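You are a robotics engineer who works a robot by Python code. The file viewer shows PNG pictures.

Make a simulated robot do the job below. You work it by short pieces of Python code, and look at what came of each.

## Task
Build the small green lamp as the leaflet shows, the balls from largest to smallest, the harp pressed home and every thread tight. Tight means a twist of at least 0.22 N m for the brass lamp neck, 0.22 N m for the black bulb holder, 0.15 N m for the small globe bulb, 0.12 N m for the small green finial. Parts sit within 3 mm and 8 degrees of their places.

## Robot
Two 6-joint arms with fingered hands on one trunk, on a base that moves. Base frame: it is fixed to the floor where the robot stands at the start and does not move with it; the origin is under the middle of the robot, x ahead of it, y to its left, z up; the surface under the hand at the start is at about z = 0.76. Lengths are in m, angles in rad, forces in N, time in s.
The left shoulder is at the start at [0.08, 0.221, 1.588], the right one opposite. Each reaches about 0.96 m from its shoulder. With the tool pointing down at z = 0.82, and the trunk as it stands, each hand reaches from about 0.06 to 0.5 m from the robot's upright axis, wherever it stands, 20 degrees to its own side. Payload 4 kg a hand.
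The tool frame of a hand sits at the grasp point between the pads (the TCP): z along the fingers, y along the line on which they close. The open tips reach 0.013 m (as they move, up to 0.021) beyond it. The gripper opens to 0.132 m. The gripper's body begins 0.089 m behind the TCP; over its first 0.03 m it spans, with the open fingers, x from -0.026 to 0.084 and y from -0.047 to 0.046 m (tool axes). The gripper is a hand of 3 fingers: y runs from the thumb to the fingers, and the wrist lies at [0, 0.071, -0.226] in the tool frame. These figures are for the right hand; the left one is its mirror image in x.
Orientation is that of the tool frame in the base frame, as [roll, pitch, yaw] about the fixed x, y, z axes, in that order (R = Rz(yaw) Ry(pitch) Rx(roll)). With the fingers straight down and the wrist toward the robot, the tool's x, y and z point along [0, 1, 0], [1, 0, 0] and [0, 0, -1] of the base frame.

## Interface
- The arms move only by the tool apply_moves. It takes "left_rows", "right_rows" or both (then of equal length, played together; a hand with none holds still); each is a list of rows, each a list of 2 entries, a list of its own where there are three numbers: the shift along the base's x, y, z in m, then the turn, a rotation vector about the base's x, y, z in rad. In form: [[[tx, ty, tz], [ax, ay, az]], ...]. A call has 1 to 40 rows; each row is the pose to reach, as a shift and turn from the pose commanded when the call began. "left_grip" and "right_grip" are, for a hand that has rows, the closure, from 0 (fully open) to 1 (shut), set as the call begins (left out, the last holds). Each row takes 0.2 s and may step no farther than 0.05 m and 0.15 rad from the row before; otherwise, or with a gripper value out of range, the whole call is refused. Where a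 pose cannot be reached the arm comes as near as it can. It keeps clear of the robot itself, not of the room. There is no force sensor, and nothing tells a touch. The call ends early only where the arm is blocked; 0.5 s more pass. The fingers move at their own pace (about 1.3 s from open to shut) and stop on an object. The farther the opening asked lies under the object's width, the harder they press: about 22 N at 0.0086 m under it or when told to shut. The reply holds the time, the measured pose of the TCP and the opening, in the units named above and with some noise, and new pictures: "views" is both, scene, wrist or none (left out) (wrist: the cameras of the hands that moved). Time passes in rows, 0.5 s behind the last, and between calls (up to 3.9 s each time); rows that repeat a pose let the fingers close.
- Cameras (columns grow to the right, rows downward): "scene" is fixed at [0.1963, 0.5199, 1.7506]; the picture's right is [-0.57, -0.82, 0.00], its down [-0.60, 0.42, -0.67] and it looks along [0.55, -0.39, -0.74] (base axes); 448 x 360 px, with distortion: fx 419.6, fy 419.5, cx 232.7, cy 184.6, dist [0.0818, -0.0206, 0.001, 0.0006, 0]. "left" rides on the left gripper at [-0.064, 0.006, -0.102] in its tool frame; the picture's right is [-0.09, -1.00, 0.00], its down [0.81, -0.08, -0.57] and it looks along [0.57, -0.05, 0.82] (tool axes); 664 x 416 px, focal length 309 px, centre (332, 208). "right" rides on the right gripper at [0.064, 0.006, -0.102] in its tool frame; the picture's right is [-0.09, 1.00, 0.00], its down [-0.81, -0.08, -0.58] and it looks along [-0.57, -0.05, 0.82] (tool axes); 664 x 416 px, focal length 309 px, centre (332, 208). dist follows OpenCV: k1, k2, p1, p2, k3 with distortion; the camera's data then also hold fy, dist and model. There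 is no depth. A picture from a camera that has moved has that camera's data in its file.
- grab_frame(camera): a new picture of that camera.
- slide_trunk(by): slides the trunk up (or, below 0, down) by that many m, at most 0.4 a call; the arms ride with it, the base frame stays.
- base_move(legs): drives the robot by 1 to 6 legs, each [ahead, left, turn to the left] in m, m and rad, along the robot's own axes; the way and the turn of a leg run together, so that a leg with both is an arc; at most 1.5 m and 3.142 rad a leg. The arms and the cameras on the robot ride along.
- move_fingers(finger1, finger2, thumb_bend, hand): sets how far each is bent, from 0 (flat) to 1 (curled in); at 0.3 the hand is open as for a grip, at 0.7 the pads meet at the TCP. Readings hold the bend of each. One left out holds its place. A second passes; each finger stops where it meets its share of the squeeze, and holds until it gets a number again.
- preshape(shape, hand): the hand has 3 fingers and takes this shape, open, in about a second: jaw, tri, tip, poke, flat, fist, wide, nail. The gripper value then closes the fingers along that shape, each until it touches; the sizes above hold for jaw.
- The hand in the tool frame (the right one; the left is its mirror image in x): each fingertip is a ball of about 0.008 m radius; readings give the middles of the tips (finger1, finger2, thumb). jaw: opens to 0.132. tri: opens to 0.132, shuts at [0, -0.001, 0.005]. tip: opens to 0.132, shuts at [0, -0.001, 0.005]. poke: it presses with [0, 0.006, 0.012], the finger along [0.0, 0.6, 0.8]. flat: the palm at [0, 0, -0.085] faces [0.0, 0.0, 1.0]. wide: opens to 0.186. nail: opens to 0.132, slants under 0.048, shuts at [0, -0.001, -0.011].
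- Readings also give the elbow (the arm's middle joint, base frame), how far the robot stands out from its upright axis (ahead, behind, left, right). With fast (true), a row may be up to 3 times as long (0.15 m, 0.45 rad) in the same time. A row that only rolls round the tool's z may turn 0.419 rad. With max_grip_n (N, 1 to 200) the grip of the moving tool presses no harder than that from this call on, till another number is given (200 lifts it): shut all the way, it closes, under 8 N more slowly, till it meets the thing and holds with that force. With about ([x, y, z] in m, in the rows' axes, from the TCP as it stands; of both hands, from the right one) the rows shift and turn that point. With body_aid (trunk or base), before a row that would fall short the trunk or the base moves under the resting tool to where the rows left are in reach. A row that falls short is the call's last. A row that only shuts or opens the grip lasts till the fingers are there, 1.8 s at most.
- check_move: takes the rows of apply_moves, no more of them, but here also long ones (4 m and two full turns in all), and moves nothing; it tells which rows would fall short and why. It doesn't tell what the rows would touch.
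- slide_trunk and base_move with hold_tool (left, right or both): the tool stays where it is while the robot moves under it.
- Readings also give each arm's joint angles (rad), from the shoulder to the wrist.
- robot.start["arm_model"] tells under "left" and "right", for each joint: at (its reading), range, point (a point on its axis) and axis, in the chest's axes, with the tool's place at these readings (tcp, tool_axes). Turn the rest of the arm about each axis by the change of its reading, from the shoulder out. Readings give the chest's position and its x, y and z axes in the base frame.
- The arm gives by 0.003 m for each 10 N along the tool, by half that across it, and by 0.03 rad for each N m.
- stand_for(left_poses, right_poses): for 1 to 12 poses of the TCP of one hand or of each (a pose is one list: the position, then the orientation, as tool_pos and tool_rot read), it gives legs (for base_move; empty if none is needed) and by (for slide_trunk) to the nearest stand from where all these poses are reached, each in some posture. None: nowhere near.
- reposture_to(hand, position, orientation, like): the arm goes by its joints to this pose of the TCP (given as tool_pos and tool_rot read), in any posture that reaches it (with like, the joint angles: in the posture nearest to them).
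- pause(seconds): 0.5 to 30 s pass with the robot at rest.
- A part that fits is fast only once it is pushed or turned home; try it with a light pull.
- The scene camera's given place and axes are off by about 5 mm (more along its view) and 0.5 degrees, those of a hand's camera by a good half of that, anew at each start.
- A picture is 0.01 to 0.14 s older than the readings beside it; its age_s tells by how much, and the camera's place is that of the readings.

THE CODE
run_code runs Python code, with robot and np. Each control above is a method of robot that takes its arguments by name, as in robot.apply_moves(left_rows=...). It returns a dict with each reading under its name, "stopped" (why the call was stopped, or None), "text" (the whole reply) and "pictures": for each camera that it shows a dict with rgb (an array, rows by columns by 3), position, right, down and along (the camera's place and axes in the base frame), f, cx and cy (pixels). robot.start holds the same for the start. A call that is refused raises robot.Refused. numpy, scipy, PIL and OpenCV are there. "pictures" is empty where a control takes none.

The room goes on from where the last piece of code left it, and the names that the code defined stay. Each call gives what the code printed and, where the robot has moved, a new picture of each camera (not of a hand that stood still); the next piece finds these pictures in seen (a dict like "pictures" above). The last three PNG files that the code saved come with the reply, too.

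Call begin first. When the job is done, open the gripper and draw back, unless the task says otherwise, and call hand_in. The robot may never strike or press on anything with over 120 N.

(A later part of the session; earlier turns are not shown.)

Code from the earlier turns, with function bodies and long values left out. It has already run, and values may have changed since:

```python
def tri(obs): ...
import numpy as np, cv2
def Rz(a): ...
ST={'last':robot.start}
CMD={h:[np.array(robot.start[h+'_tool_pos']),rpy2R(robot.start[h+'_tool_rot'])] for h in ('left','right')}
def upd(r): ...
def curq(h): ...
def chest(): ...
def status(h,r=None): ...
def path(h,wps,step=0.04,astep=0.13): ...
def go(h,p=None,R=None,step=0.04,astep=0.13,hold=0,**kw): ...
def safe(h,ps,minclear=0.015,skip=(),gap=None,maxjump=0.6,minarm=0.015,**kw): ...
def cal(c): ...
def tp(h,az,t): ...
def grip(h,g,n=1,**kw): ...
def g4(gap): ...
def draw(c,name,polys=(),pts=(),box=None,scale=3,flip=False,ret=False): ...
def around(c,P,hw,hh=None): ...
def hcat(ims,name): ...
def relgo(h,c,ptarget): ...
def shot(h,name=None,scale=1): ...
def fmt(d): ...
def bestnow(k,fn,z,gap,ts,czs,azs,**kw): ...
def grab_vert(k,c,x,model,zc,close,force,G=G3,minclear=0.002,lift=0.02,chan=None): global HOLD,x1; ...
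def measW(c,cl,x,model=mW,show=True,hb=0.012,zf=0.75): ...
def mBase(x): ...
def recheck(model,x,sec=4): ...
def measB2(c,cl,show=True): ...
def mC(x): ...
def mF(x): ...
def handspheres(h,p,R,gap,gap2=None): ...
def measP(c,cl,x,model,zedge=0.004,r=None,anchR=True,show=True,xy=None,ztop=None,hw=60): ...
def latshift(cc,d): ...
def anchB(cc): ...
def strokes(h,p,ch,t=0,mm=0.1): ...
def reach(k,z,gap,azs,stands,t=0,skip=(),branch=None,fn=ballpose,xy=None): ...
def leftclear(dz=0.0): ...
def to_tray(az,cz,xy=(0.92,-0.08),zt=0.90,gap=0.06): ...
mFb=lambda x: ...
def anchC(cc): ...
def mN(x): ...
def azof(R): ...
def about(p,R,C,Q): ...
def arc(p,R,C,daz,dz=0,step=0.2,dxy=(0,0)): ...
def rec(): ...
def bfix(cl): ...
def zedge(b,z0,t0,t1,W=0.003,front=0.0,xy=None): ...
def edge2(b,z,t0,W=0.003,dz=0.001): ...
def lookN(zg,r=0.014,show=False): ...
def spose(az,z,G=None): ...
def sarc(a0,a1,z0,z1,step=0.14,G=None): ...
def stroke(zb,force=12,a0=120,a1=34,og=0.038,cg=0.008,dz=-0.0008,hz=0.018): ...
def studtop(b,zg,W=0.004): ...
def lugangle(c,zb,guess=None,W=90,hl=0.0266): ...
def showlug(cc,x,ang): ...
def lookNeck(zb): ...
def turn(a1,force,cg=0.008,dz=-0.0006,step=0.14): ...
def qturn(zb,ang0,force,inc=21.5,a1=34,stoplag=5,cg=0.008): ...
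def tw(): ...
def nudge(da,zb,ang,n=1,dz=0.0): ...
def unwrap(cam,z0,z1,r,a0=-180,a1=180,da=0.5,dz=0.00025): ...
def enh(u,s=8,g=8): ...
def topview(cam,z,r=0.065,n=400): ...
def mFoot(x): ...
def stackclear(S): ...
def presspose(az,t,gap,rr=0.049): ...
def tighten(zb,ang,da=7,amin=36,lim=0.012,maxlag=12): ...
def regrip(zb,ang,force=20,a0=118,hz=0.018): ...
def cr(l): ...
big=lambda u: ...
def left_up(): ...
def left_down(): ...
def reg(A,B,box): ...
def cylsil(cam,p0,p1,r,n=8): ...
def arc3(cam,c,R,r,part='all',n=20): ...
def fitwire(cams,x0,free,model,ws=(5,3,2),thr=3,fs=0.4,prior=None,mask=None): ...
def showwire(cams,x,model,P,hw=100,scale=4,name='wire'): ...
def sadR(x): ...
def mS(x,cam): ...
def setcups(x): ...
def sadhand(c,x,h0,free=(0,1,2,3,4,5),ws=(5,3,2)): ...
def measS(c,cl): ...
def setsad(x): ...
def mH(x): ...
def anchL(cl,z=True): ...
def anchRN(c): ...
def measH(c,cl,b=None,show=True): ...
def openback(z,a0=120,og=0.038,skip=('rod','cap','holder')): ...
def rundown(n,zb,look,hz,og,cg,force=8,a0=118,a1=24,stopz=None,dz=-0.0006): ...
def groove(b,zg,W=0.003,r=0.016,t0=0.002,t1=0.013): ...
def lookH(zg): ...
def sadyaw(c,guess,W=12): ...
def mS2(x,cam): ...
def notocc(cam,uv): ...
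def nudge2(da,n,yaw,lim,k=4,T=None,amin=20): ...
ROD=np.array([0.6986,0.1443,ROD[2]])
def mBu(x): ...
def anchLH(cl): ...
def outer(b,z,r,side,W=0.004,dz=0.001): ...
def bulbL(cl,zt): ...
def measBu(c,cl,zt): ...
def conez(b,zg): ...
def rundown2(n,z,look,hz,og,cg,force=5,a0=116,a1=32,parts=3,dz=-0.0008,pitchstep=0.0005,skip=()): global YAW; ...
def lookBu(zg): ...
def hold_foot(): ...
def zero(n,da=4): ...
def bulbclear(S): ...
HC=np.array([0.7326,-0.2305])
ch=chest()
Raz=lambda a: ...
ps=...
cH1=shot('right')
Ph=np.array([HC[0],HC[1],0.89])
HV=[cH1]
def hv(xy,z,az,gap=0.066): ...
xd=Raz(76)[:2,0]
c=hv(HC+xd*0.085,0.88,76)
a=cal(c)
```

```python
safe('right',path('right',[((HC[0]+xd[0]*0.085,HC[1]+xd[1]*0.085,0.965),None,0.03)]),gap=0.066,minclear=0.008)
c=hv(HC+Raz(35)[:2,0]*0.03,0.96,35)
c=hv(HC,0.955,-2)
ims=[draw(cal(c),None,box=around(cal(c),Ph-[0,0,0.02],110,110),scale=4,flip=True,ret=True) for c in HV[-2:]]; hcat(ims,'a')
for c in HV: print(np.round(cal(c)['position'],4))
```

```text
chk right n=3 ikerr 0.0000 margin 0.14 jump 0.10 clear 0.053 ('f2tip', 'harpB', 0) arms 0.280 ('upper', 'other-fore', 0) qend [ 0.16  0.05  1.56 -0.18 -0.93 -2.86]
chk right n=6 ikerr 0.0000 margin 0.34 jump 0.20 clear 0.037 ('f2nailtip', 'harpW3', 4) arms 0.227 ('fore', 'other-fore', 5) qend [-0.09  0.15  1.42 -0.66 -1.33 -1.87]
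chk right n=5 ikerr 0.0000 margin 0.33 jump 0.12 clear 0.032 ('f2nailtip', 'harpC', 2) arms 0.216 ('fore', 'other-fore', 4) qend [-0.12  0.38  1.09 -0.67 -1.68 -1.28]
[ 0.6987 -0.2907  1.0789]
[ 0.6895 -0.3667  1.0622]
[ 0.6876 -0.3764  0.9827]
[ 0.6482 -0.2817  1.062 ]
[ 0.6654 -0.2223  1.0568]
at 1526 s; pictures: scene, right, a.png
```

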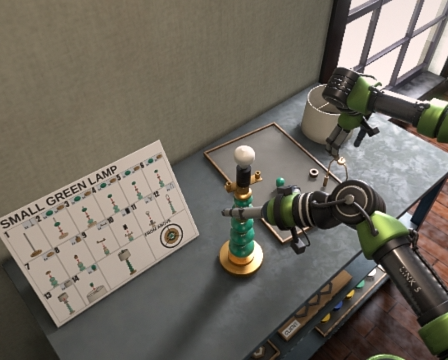

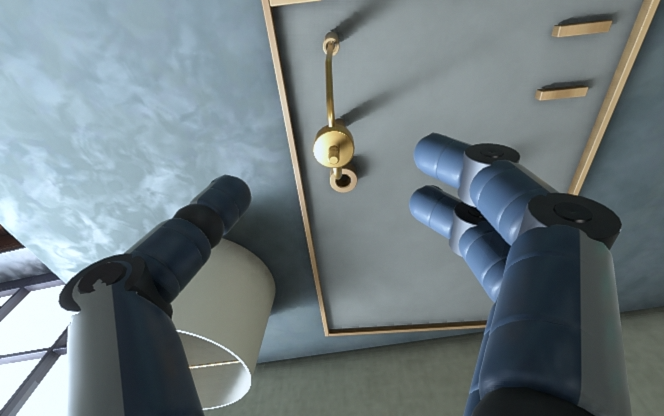

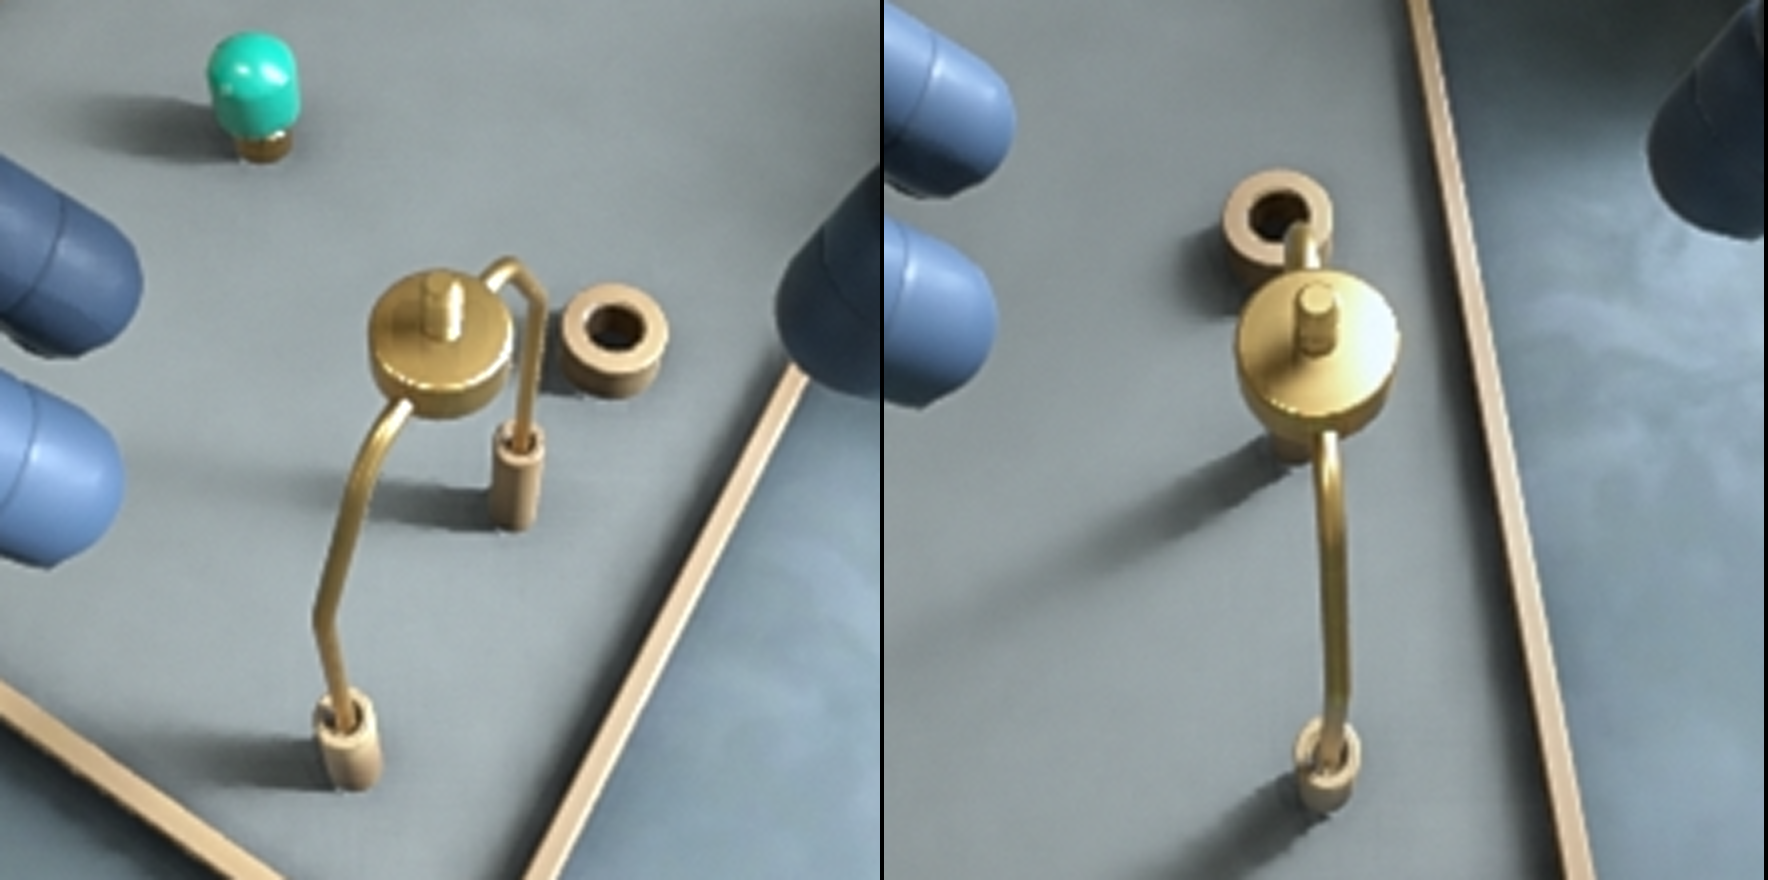

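```python
a=cal(HV[2]); box=around(a,Ph-[0,0,0.03],170,130); print(box)
def uncrop(X,Y,box,s): return box[2]-X/s-0.5, box[3]-Y/s-0.5
A_=np.array([0.7687,-0.2294]);B_=np.array([0.6975,-0.2274]); e1=np.r_[(A_-B_)/np.linalg.norm(A_-B_),0]; nrm=np.cross(e1,[0,0,1]); M_=np.r_[HC,0]
def onplane(cam,u,v,P0,n):
    d=cam['along']+cam['right']*(u-cam['cx'])/cam['f']+cam['down']*(v-cam['cy'])/cam['f']; return cam['position']+d*((P0-cam['position'])@n)/(d@n)
for nm,(X,Y) in dict(stud=(751,68),hub=(755,192),l0=(665,267),l1=(612,274),l2=(575,315),l3=(495,540),l4=(560,835),r0=(855,232),r1=(910,230),r2=(940,265),r3=(1016,435),r4=(970,735)).items():
    P=onplane(a,*uncrop(X,Y,box,4.5),M_,nrm); print(nm,np.round([(P-M_)@e1,P[2]],4))
```

```text
(np.float64(171.36000358061892), np.float64(168.21118781777926), np.float64(511.3600035806189), np.float64(428.21118781777926))
stud [0.0007 0.9223]
hub [0.0007 0.9106]
l0 [-0.0096  0.9044]
l1 [-0.0155  0.9046]
l2 [-0.02    0.9009]
l3 [-0.0338  0.8749]
l4 [-0.0339  0.8206]
r0 [0.012  0.9047]
r1 [0.0186 0.9039]
r2 [0.0225 0.8993]
r3 [0.0351 0.875 ]
r4 [0.034 0.821]
at 1526 s; pictures: none, as the robot has not moved
```

```python
from scipy.spatial.transform import Rotation as Rot
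def harpR(x): return Rz(x[3])@Rot.from_rotvec([x[4],x[5],0]).as_matrix()
# x: hub top centre(3), yaw, tilt about leg line, tilt about normal, 6 rh, 7 hh, 8 rs, 9 hs, 10 rw, 11 zw, 12 s2,13 z2, 14 s3,15 z3, 16 s4, 17 z4(visible end)
def mHp(x,cam):
    c=x[:3]; R=harpR(x); rh,hh,rs,hs,rw,zw,s2,z2,s3,z3,s4,z4=x[6:18]; T=lambda s,z:c+R@np.array([s,0,z]); out=[]
    v=R.T@(cam['position']-c)
    out+=cylsil(cam,T(0,-0.001),T(0,-hh+0.001),rh,6)
    if v[2]>0.02:
        out.append(arc3(cam,T(0,-0.0003),R,rh-0.0002,'far',14)); out.append(arc3(cam,T(0,-hh+0.0003),R,rh-0.0002,'near',14))
        out.append(arc3(cam,T(0,hs-0.0003),R,rs-0.0003,'far',8))
    else:
        out.append(arc3(cam,T(0,-0.0003),R,rh-0.0002,'near',14)); out.append(arc3(cam,T(0,-hh+0.0003),R,rh-0.0002,'far',14))
        out.append(arc3(cam,T(0,hs-0.0003),R,rs-0.0003,'near',8))
    out+=cylsil(cam,T(0,0.004),T(0,hs-0.001),rs,5)
    for sg in (1,-1):
        if v[0]*sg<0 and abs(v[1])<0.45*abs(v[0]): continue
        d=np.array([s3-s2,z3-z2]); d/=np.linalg.norm(d)
        out+=cylsil(cam,T(sg*(s2+d[0]*0.004),z2+d[1]*0.004),T(sg*(s3-d[0]*0.002),z3-d[1]*0.002),rw,14)
        out+=cylsil(cam,T(sg*s3,z3-0.003),T(sg*s4,z4),rw,22)
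        if abs(v[1])>abs(v[0]): out+=cylsil(cam,T(sg*(rh+0.002),zw),T(sg*(rh+0.005),zw),rw,3)
    return out
xHp=np.array([HC[0]+0.0007,HC[1],0.9106,np.radians(-1.6),0,0,0.0108,0.0115,0.003,0.0125,0.002,-0.006,0.0213,-0.0105,0.0345,-0.0357,0.034,-0.085])
cams=[cal(c) for c in HV]
x,e=fitwire(cams,xHp,[0,1,2,3,4],mHp,ws=(7,5,3)); print(x[:6],e)
x,e=fitwire(cams,x,[0,1,2,3,4,5,6,7,8,9,10,11,12,14,15,16],mHp,ws=(4,3,2)); print(np.round(x,4),e)
xHp=x
showwire([cams[2],cams[0]],x,mHp,x[:3]-[0,0,0.04],hw=110,scale=4.3,name='a'); showwire([cams[3],cams[4]],x,mHp,x[:3]-[0,0,0.03],hw=100,scale=4.3,name='b')
```

```text
[ 0.7317 -0.2298  0.905  -0.0012  0.0233  0.    ] 0.885457891818316
[ 0.733  -0.2299  0.9051 -0.0006  0.0285  0.0214  0.0105  0.0117  0.0024  0.0111  0.0018 -0.0058  0.0211 -0.0105  0.0343 -0.038   0.0351 -0.085 ] 0.5618410667760136
at 1526 s; pictures: a.png, b.png
```

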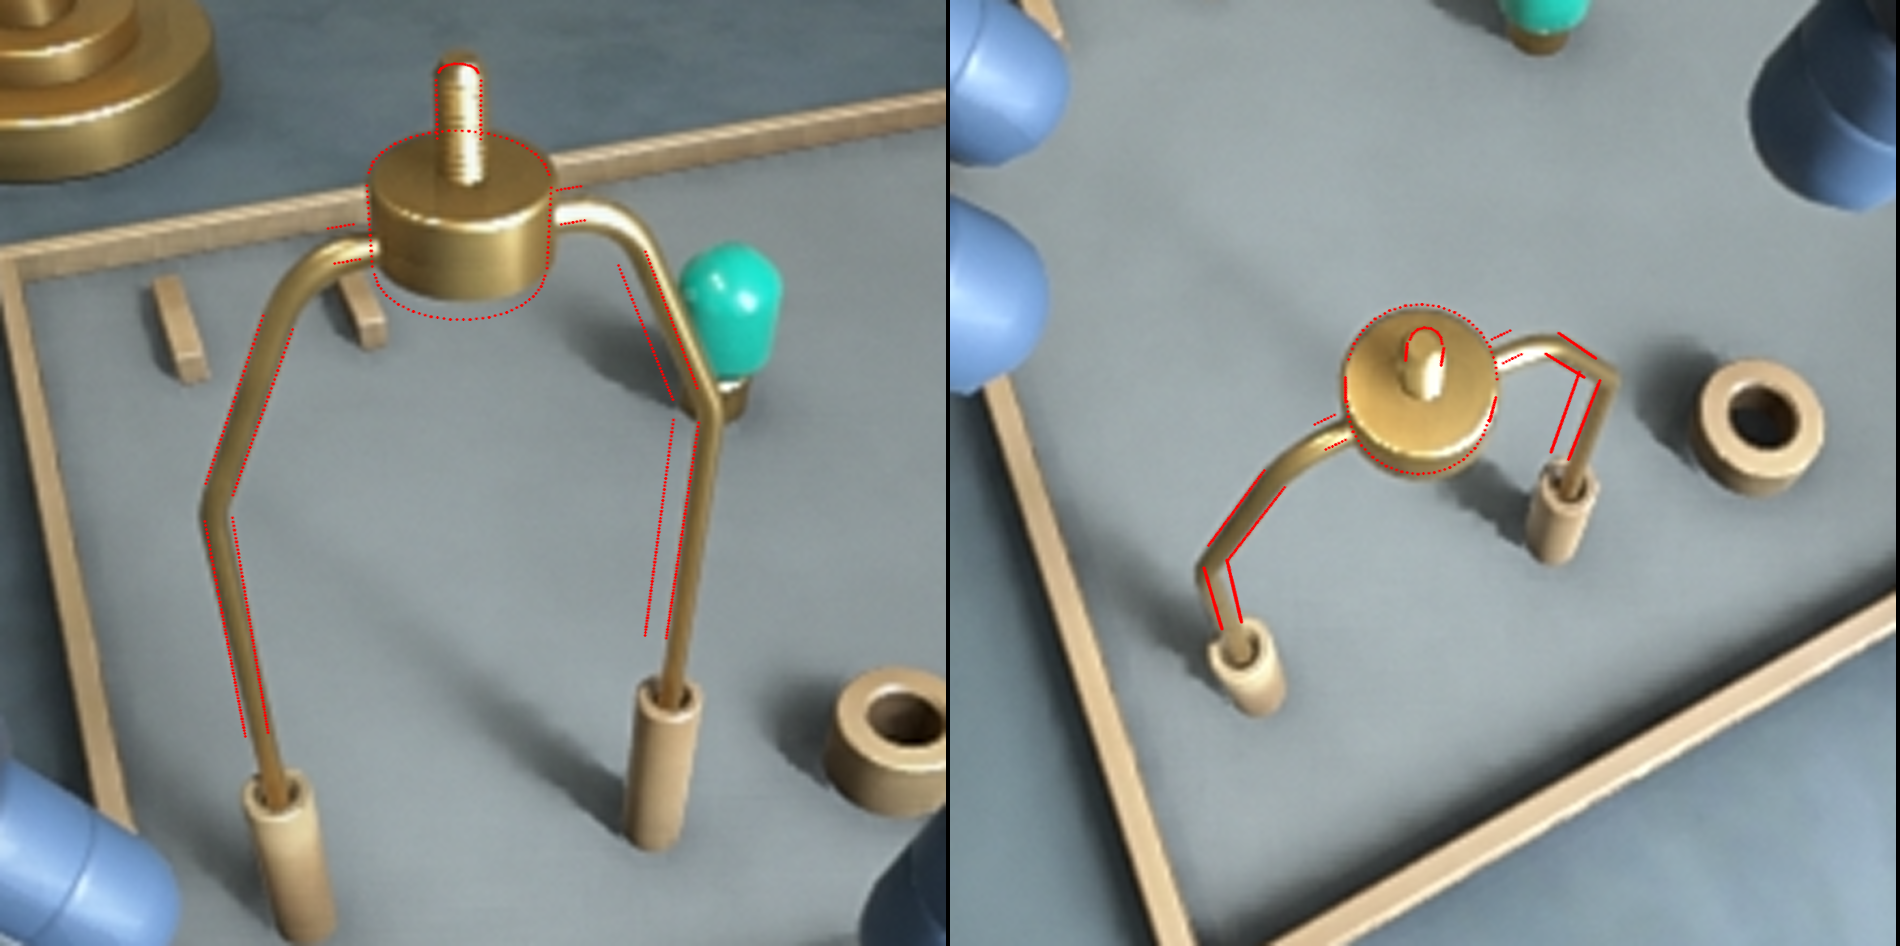

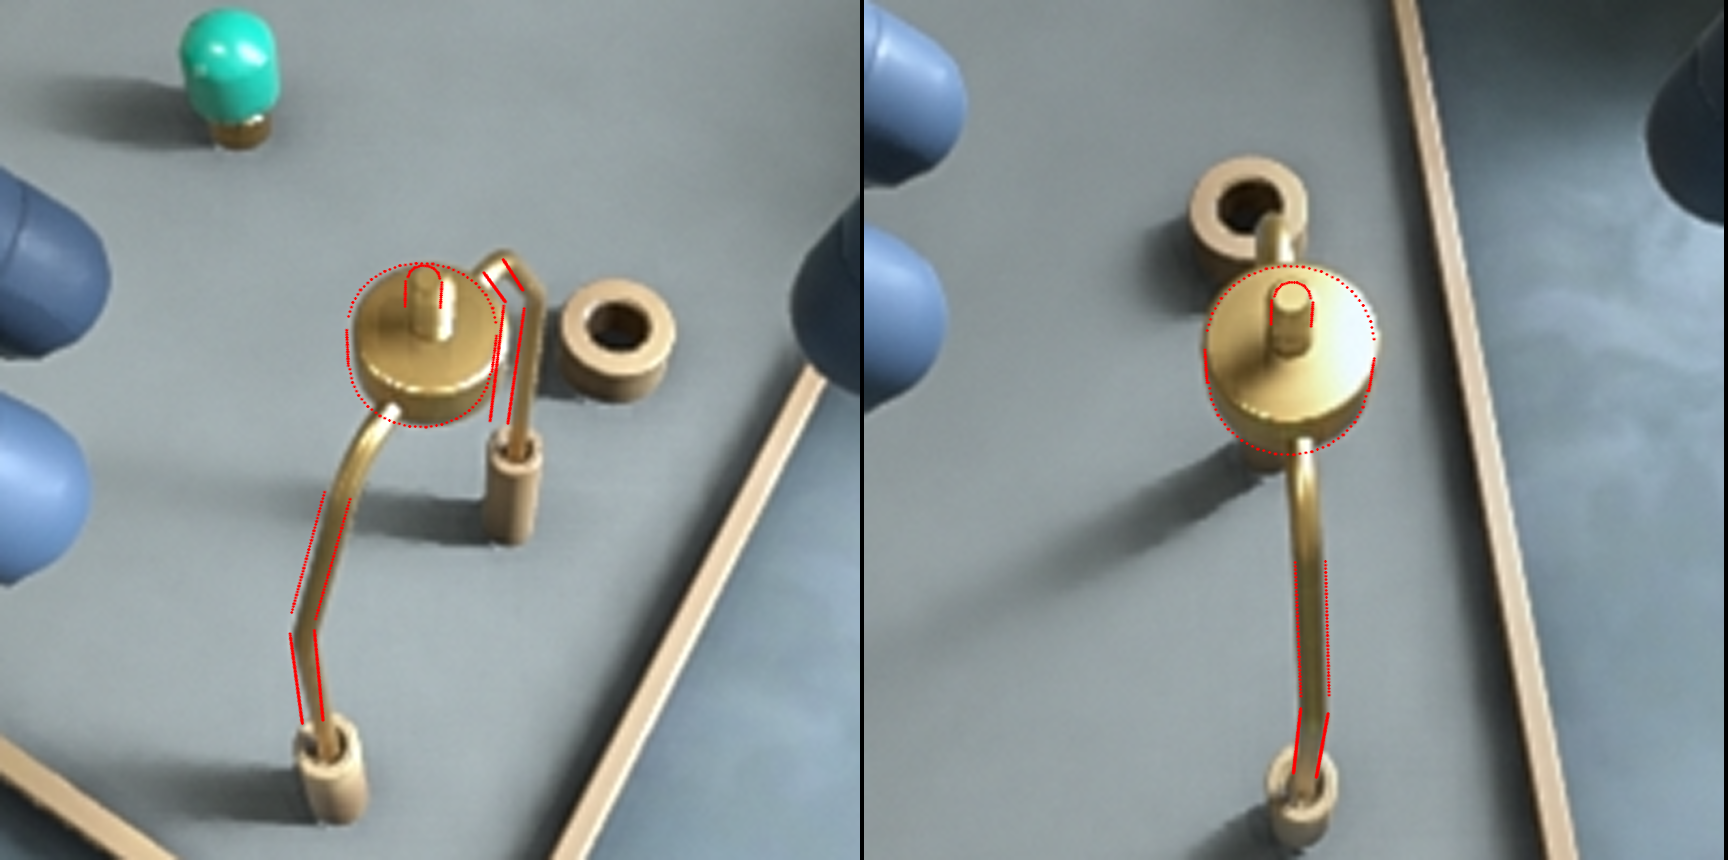

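```python
bx={2:around(cams[2],xHp[:3]-[0,0,0.04],110),0:around(cams[0],xHp[:3]-[0,0,0.04],110),3:around(cams[3],xHp[:3]-[0,0,0.03],100),4:around(cams[4],xHp[:3]-[0,0,0.03],100)}
pts=dict(hub={2:(461,178),0:(474,385),3:(432,327),4:(429,342)},stud={2:(459,58),0:(470,345),3:(430,280),4:(426,298)},
 eB={2:(216,505),0:(257,572),3:(305,632),4:(450,715)},eA={2:(712,410),0:(661,378),3:(535,300)},sB={2:(278,795),0:(290,645),3:(328,742),4:(438,782)},sA={2:(674,693),0:(619,482),3:(515,446)})
TP={}
for k,d in pts.items():
    obs=[(cams[i],*uncrop(*XY,bx[i],4.3)) for i,XY in d.items()]
    r=tri(obs); TP[k]=r; print(k,r)
```

```text
hub (array([ 0.7328, -0.2306,  0.9054]), [[0.2, -0.4], [-0.2, 0.9], [0.7, -0.4], [-1.0, 0.5]])
stud (array([ 0.7327, -0.2303,  0.9177]), [[1.1, -0.8], [-1.0, 0.4], [1.1, 0.3], [-1.1, 0.3]])
eB (array([ 0.6971, -0.229 ,  0.868 ]), [[1.3, -0.6], [-1.0, 1.5], [0.5, -0.4], [-1.1, 0.6]])
eA (array([ 0.7684, -0.2311,  0.8669]), [[0.6, -0.3], [-0.2, -0.1], [-0.1, 0.5]])
sB (array([ 0.6969, -0.2274,  0.8063]), [[0.4, 0.1], [-1.2, 0.4], [0.9, -0.5], [-0.5, -0.2]])
sA (array([ 0.769 , -0.2295,  0.8075]), [[0.9, -0.1], [-0.9, 0.2], [0.0, -0.1]])
at 1526 s; pictures: none, as the robot has not moved
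```

```python
x0=np.array([0.7328,-0.2306,0.9054,np.radians(-1.65),0.022,0,0.011,0.010,0.0026,0.0123,0.0018,-0.007,0.022,-0.012,0.036,-0.038,0.036,-0.09])
# per-view shifts absorb camera noise
cs=[]
for c in cams:
    x,e=fitwire([c],x0,[0,1],mHp,ws=(3,2)); d=dict(c); d['position']=c['position']-(x[:3]-x0[:3]); cs.append(d); print(np.round((x[:2]-x0[:2])*1000,1),round(e,2))
for it in range(2):
    x,e=fitwire(cs,x0,[0,1,2,3,4,5,6,7,8,9,10,11,12,14,15,16],mHp,ws=(2,2)); print(np.round(x,4),e); x0=x
    cs2=[]
    for c in cs:
        x,e=fitwire([c],x0,[0,1],mHp,ws=(2,)); d=dict(c); d['position']=c['position']-(x[:3]-x0[:3]); cs2.append(d)
    cs=cs2
xHp=x0
showwire([cs[2],cs[0]],xHp,mHp,xHp[:3]-[0,0,0.04],hw=110,scale=4.3,name='a'); showwire([cs[3],cs[4]],xHp,mHp,xHp[:3]-[0,0,0.03],hw=100,scale=4.3,name='b')
```

```text
[-0.5 -0.3] 0.42
[-0.5 -1. ] 0.2
[ 0.3 -0.4] 0.25
[ 0.2 -0.9] 0.35
[-0.2  0.5] 0.22
[ 0.7328 -0.2304  0.9055 -0.0282  0.0161  0.0014  0.0109  0.0093  0.0024  0.0122  0.0018 -0.0076  0.0224 -0.012   0.0361 -0.0395  0.0361 -0.09  ] 0.20268274522094182
[ 0.7328 -0.2304  0.9055 -0.0274  0.0159  0.0018  0.0109  0.0094  0.0024  0.0121  0.0018 -0.0077  0.0224 -0.012   0.0361 -0.0394  0.0361 -0.09  ] 0.20123875719112122
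at 1526 s; pictures: a.png, b.png
```

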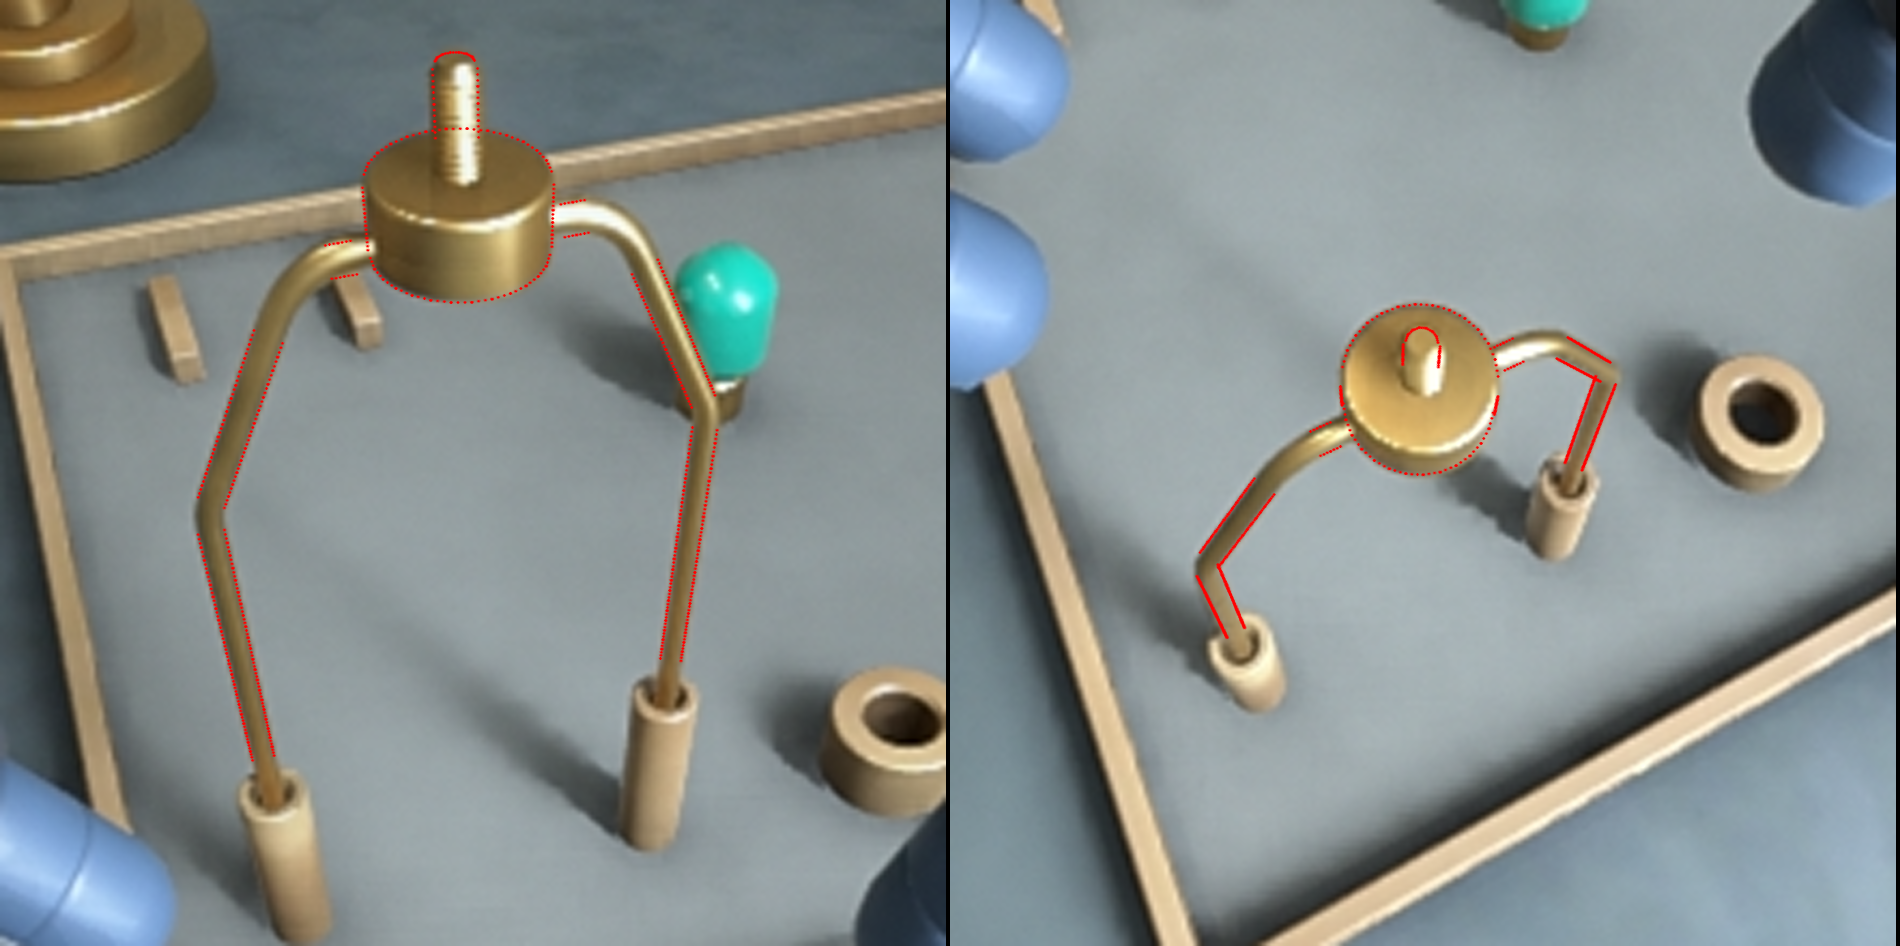

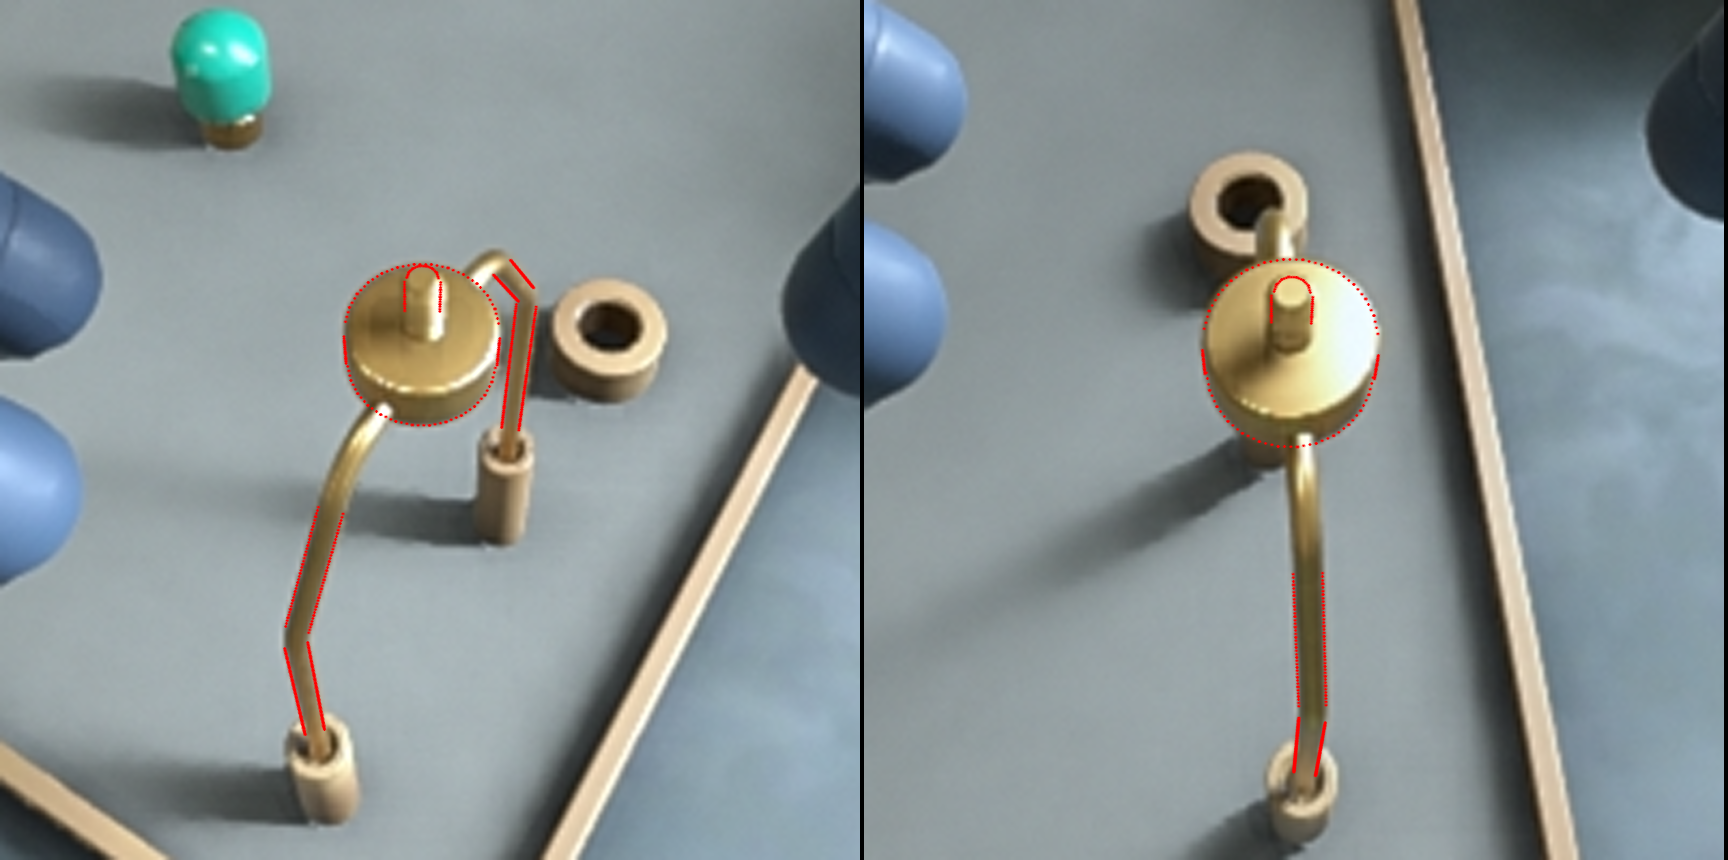

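```python
grip('right',g4(0.042),n=1)
AZH=np.degrees(xHp[3])-8; GH=np.array([0,0.0015,0.005]); RH=Raz(AZH)
hubmid=lambda x:x[:3]+harpR(x)@[0,0,-0.0052]
SK=('harpA','harpB','harpW0','harpW1','harpW2','harpW3','harpC')
def fitH(c,x,free=(0,1),ws=(4,3,2)): return fitwire([cal(c)],x,list(free),mHp,ws=ws)
pc=hubmid(xHp)-RH@GH+[0.003,0,0]
safe('right',path('right',[(pc+[0,0,0.035],RH,0.02)]),gap=0.042,minclear=0.003); go('right',hold=1); status('right')
c=shot('right'); x,e=fitH(c,xHp); print(x[:3],e); pc=relgo('right',c,hubmid(x)-RH@GH); print(pc)
safe('right',path('right',[(pc+[0,0,0.012],RH,0.008)]),gap=0.042,minclear=0.002); go('right',hold=1); status('right')
c=shot('right'); x,e=fitH(c,xHp); print(x[:3],e); pc2=relgo('right',c,hubmid(x)-RH@GH); print(pc2)
showwire([cal(c)],x,mHp,x[:3]-[0,0,0.02],hw=130,scale=4,name='a')
```

```text
chk right n=2 ikerr 0.0000 margin 0.31 jump 0.09 clear 0.015 ('f1tip', 'harpC', 1) arms 0.217 ('fore', 'other-fore', 0) qend [-0.1   0.43  0.97 -0.64 -1.69 -1.15]
right t 1528.4 pos [ 0.7337 -0.2319  0.9389] err [-1.9 -0.1 -1.4] rerr [-0.005  0.003 -0.003] gap 0.0411 q [-0.105, 0.417, 0.0, 0.99, -0.641, -1.702, -1.148] stop None
[ 0.7315 -0.2295  0.9055] 0.1872713523913846
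[ 0.7331 -0.2305  0.9071]
chk right n=3 ikerr 0.0000 margin 0.33 jump 0.05 clear 0.007 ('thtip', 'harpC', 2) arms 0.213 ('fore', 'other-f2tip', 2) qend [-0.11  0.45  0.88 -0.63 -1.64 -1.1 ]
right t 1529.9 pos [ 0.7308 -0.23    0.9171] err [-2.3  0.5 -2. ] rerr [-0.005  0.003 -0.003] gap 0.0411 q [-0.11, 0.433, 0.0, 0.901, -0.635, -1.646, -1.1] stop None
[ 0.7317 -0.2298  0.9055] 0.2024269560192823
[ 0.7338 -0.2313  0.9069]
at 1530 s; pictures: scene, right, a.png
```

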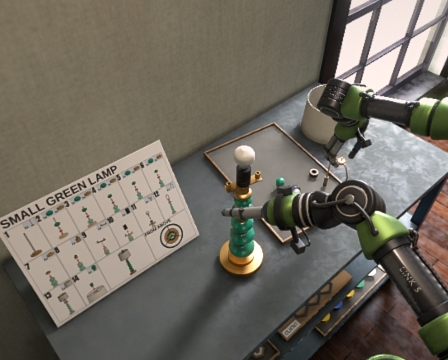

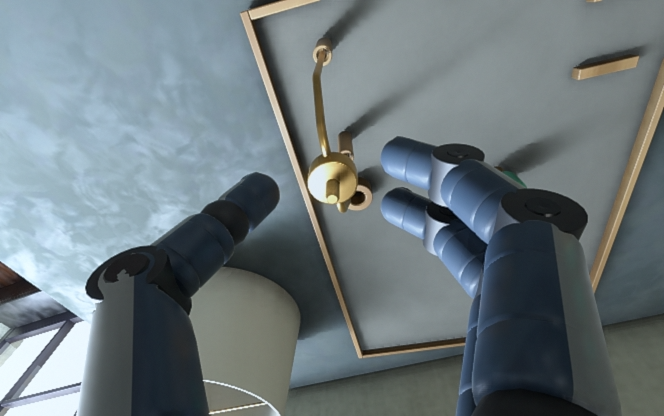

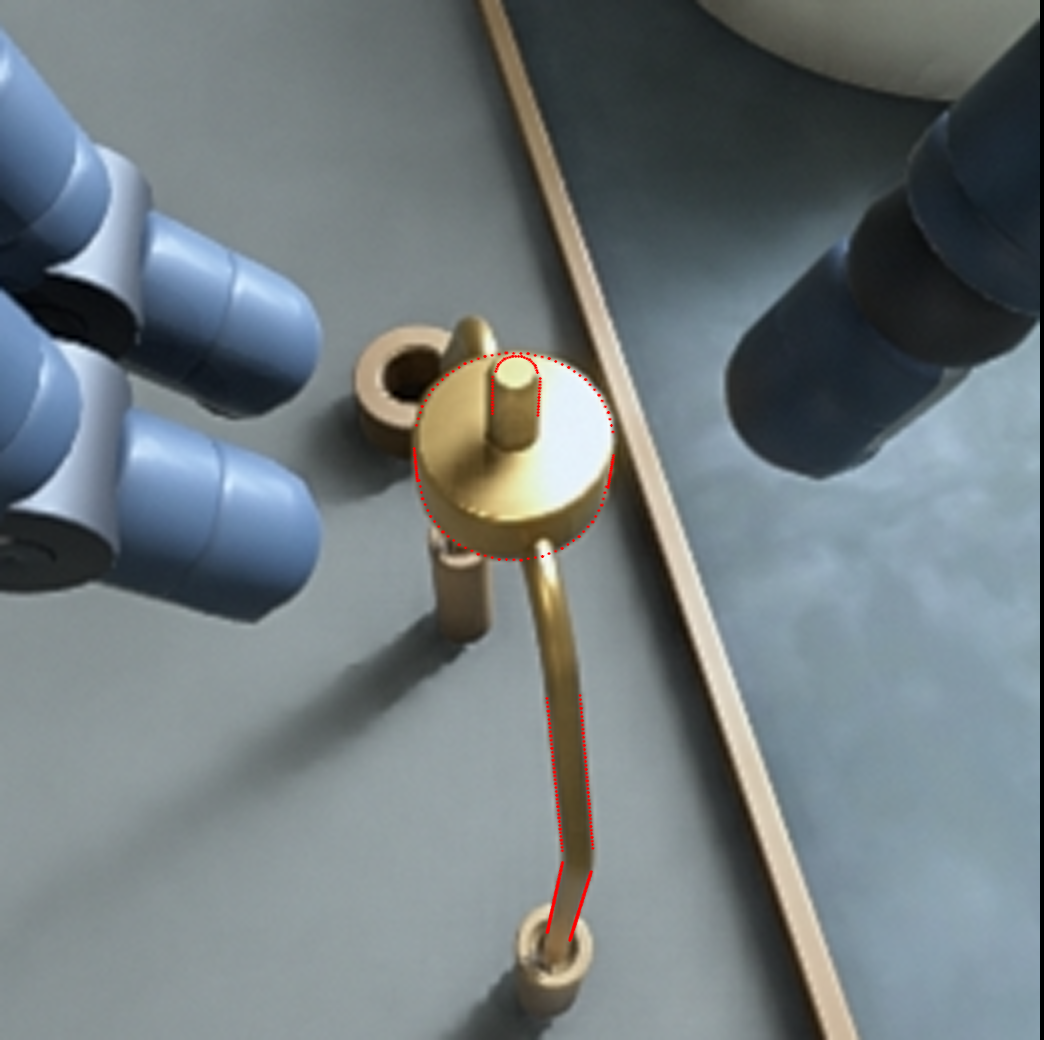

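```python
pcH=(pc+2*pc2)/3
safe('right',path('right',[(pcH,RH,0.004)]),gap=0.042,minclear=0.002); go('right',hold=1); status('right')
c=shot('right'); x,e=fitH(c,xHp,(0,1,2)); cA=cal(c); p_,R_=cA['tool']; print(x[:3],e,'hub mid in tool',R_.T@(hubmid(x)-p_))
x,e=fitH(c,xHp,(0,1)); print(x[:3],e,'hub mid in tool',R_.T@(hubmid(x)-p_))
print(ST['last']['right_fingertips'])
showwire([cal(c)],x,mHp,x[:3]-[0,0,0.02],hw=130,scale=4,name='a')
```

```text
chk right n=4 ikerr 0.0000 margin 0.38 jump 0.04 clear 0.007 ('thtip', 'harpC', 0) arms 0.211 ('fore', 'other-f2tip', 3) qend [-0.11  0.47  0.8  -0.63 -1.59 -1.07]
right t 1531.6 pos [ 0.7314 -0.2322  0.9056] err [-2.2 -1.2 -1.4] rerr [-0.005  0.003 -0.003] gap 0.0411 q [-0.108, 0.452, 0.0, 0.831, -0.634, -1.606, -1.072] stop None
[ 0.7321 -0.2311  0.9068] 0.20472171256887 hub mid in tool [0.0003 0.0017 0.0042]
[ 0.7327 -0.2314  0.9055] 0.2221070054290225 hub mid in tool [-0.0004  0.0016  0.0054]
[[0.0116, 0.0275, 0.0049], [-0.0118, 0.0292, 0.0044], [0.0001, -0.0294, 0.005]]
at 1532 s; pictures: scene, right, a.png
```

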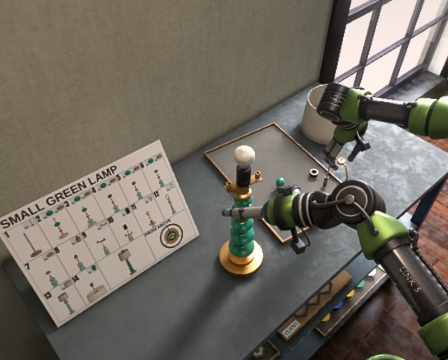

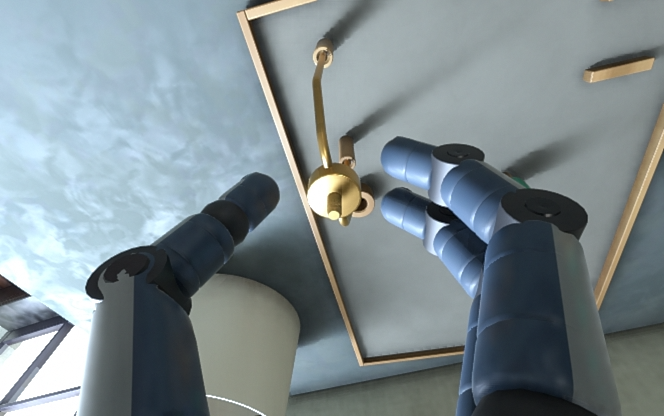

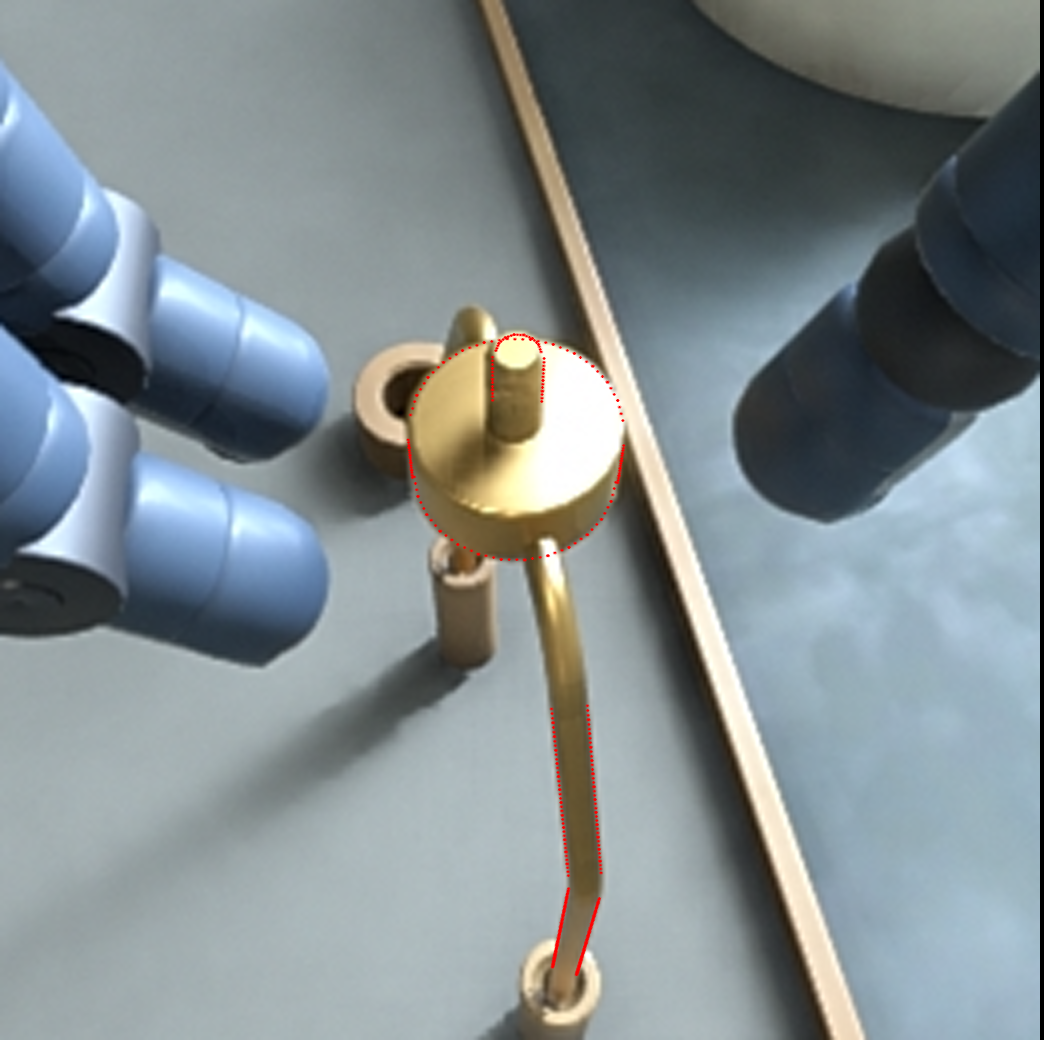

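```python
go('right',CMD['right'][0]+[0,0.0008,-0.0005],step=0.003,hold=1)
r=grip('right',g4(0.004),n=3,max_grip_n=12); print(r['right_fingertips'],r['right_finger_gap'])
def harphand(c,HH,free=(0,1,2,3,4),ws=(4,3,2),model=None):
    "HH=(p,R) of harp in tool frame"
    cA=cal(c); p_,R_=cA['tool']; x=setpose(xHp,p_+R_@HH[0],R_@HH[1])
    x,e=fitwire([cA],x,list(free),model or mHp,ws=ws); return x,e,(R_.T@(x[:3]-p_),R_.T@harpR(x)),cA
def setpose(x,p,R):
    x=x.copy(); x[:3]=p; x[3]=np.arctan2(R[1,0],R[0,0])
    for _ in range(3):
        rv=Rot.from_matrix(Rz(x[3]).T@R).as_rotvec(); x[3]+=rv[2]
    x[4:6]=rv[:2]; return x
def showHH(HH): 
    print('  hub top in tool',np.round(HH[0]*1000,1),'near leg end',np.round((HH[0]+HH[1]@[-0.036,0,-0.139])*1000,1),'far',np.round((HH[0]+HH[1]@[0.036,0,-0.139])*1000,1))
HH=(R_.T@(x[:3]-p_),R_.T@harpR(x)); showHH(HH)
c=shot('right'); x,e,HH,cA=harphand(c,HH,(0,1,4)); print(e); showHH(HH)
go('right',CMD['right'][0]+[0,0,0.015],step=0.004,hold=1); status('right')
c=shot('right'); x,e,HH,cA=harphand(c,HH,(0,1,2,4)); print(e); showHH(HH)
upd(robot.pause(seconds=4))
c=shot('right'); x,e,HH,cA=harphand(c,HH,(0,1,2,4)); print(e); showHH(HH); print(ST['last']['right_fingertips'])
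showwire([cA],x,mHp,x[:3]-[0,0,0.03],hw=130,scale=4,name='a')
```

```text
[[0.012, 0.0115, 0.0038], [-0.0119, 0.0151, 0.005], [-0.0005, -0.0167, 0.0032]] 0.0166
  hub top in tool [-0.4  1.5  0.2] near leg end [ 35.6  -0.6 139.2] far [-35.7   9.6 139.2]
0.3332378960363151
  hub top in tool [-1.2  1.3  0.2] near leg end [ 34.8  -0.6 139.2] far [-36.5   9.6 139.2]
right t 1536.0 pos [ 0.7315 -0.2303  0.9191] err [-2.1 -0.1 -2.4] rerr [-0.004  0.003 -0.001] gap 0.0153 q [-0.112, 0.431, 0.0, 0.911, -0.635, -1.653, -1.103] stop None
0.21378749213249765
  hub top in tool [-0.   1.5 -2. ] near leg end [ 35.9  -0.5 137. ] far [-35.4   9.7 136.9]
0.264191144573532
  hub top in tool [-0.2  1.4 -1.7] near leg end [ 35.7  -1.  137.3] far [-35.6   9.2 137.2]
[[0.0121, 0.0108, 0.0044], [-0.0112, 0.0134, 0.0046], [-0.0005, -0.0167, 0.0032]]
at 1540 s; pictures: scene, right, a.png
```

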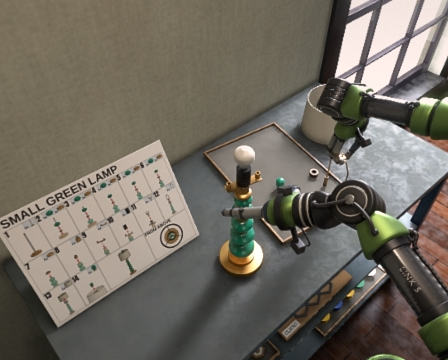

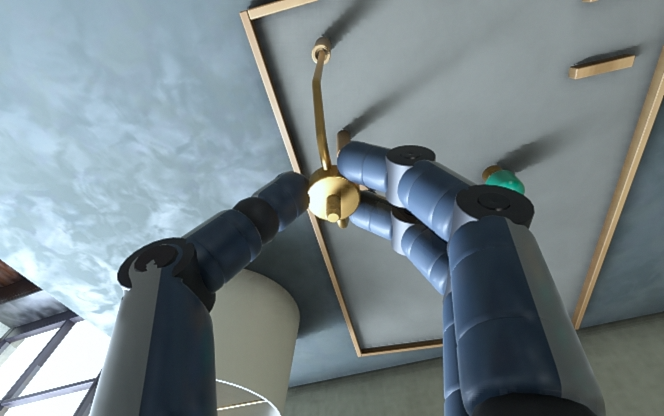

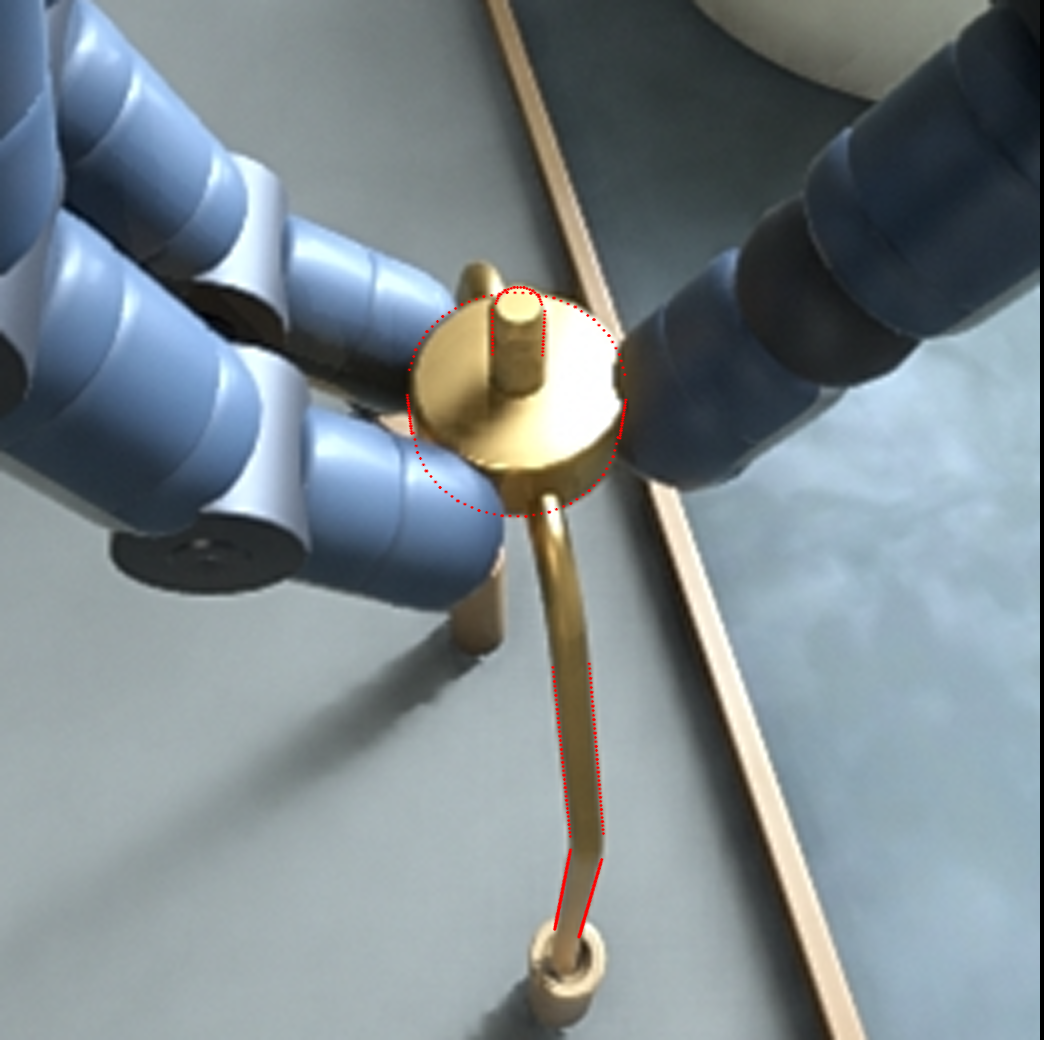

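```python
cPrev=c
go('right',CMD['right'][0]+[0,0,0.036],step=0.006,hold=1); status('right')
c=shot('right'); x,e,HH,cA=harphand(c,HH,(0,1,2,4)); print(e); showHH(HH); print(ST['last']['right_fingertips'])
box=(290,20,380,240)
hcat([draw(cal(cc),None,box=box,scale=4.5,flip=True,ret=True) for cc in (cPrev,c)],'a')
```

```text
right t 1541.6 pos [ 0.7313 -0.2309  0.9561] err [-2.3 -0.7 -1.4] rerr [-0.004  0.003 -0.003] gap 0.0147 q [-0.11, 0.393, 0.0, 1.077, -0.646, -1.756, -1.183] stop None
0.22617367368439545
  hub top in tool [-0.1  1.7 -2. ] near leg end [ 35.6  -2.1 137.1] far [-35.6   8.1 137. ]
[[0.0121, 0.0108, 0.0044], [-0.0112, 0.0134, 0.0046], [-0.0005, -0.0167, 0.0032]]
at 1542 s; pictures: scene, right, a.png
```

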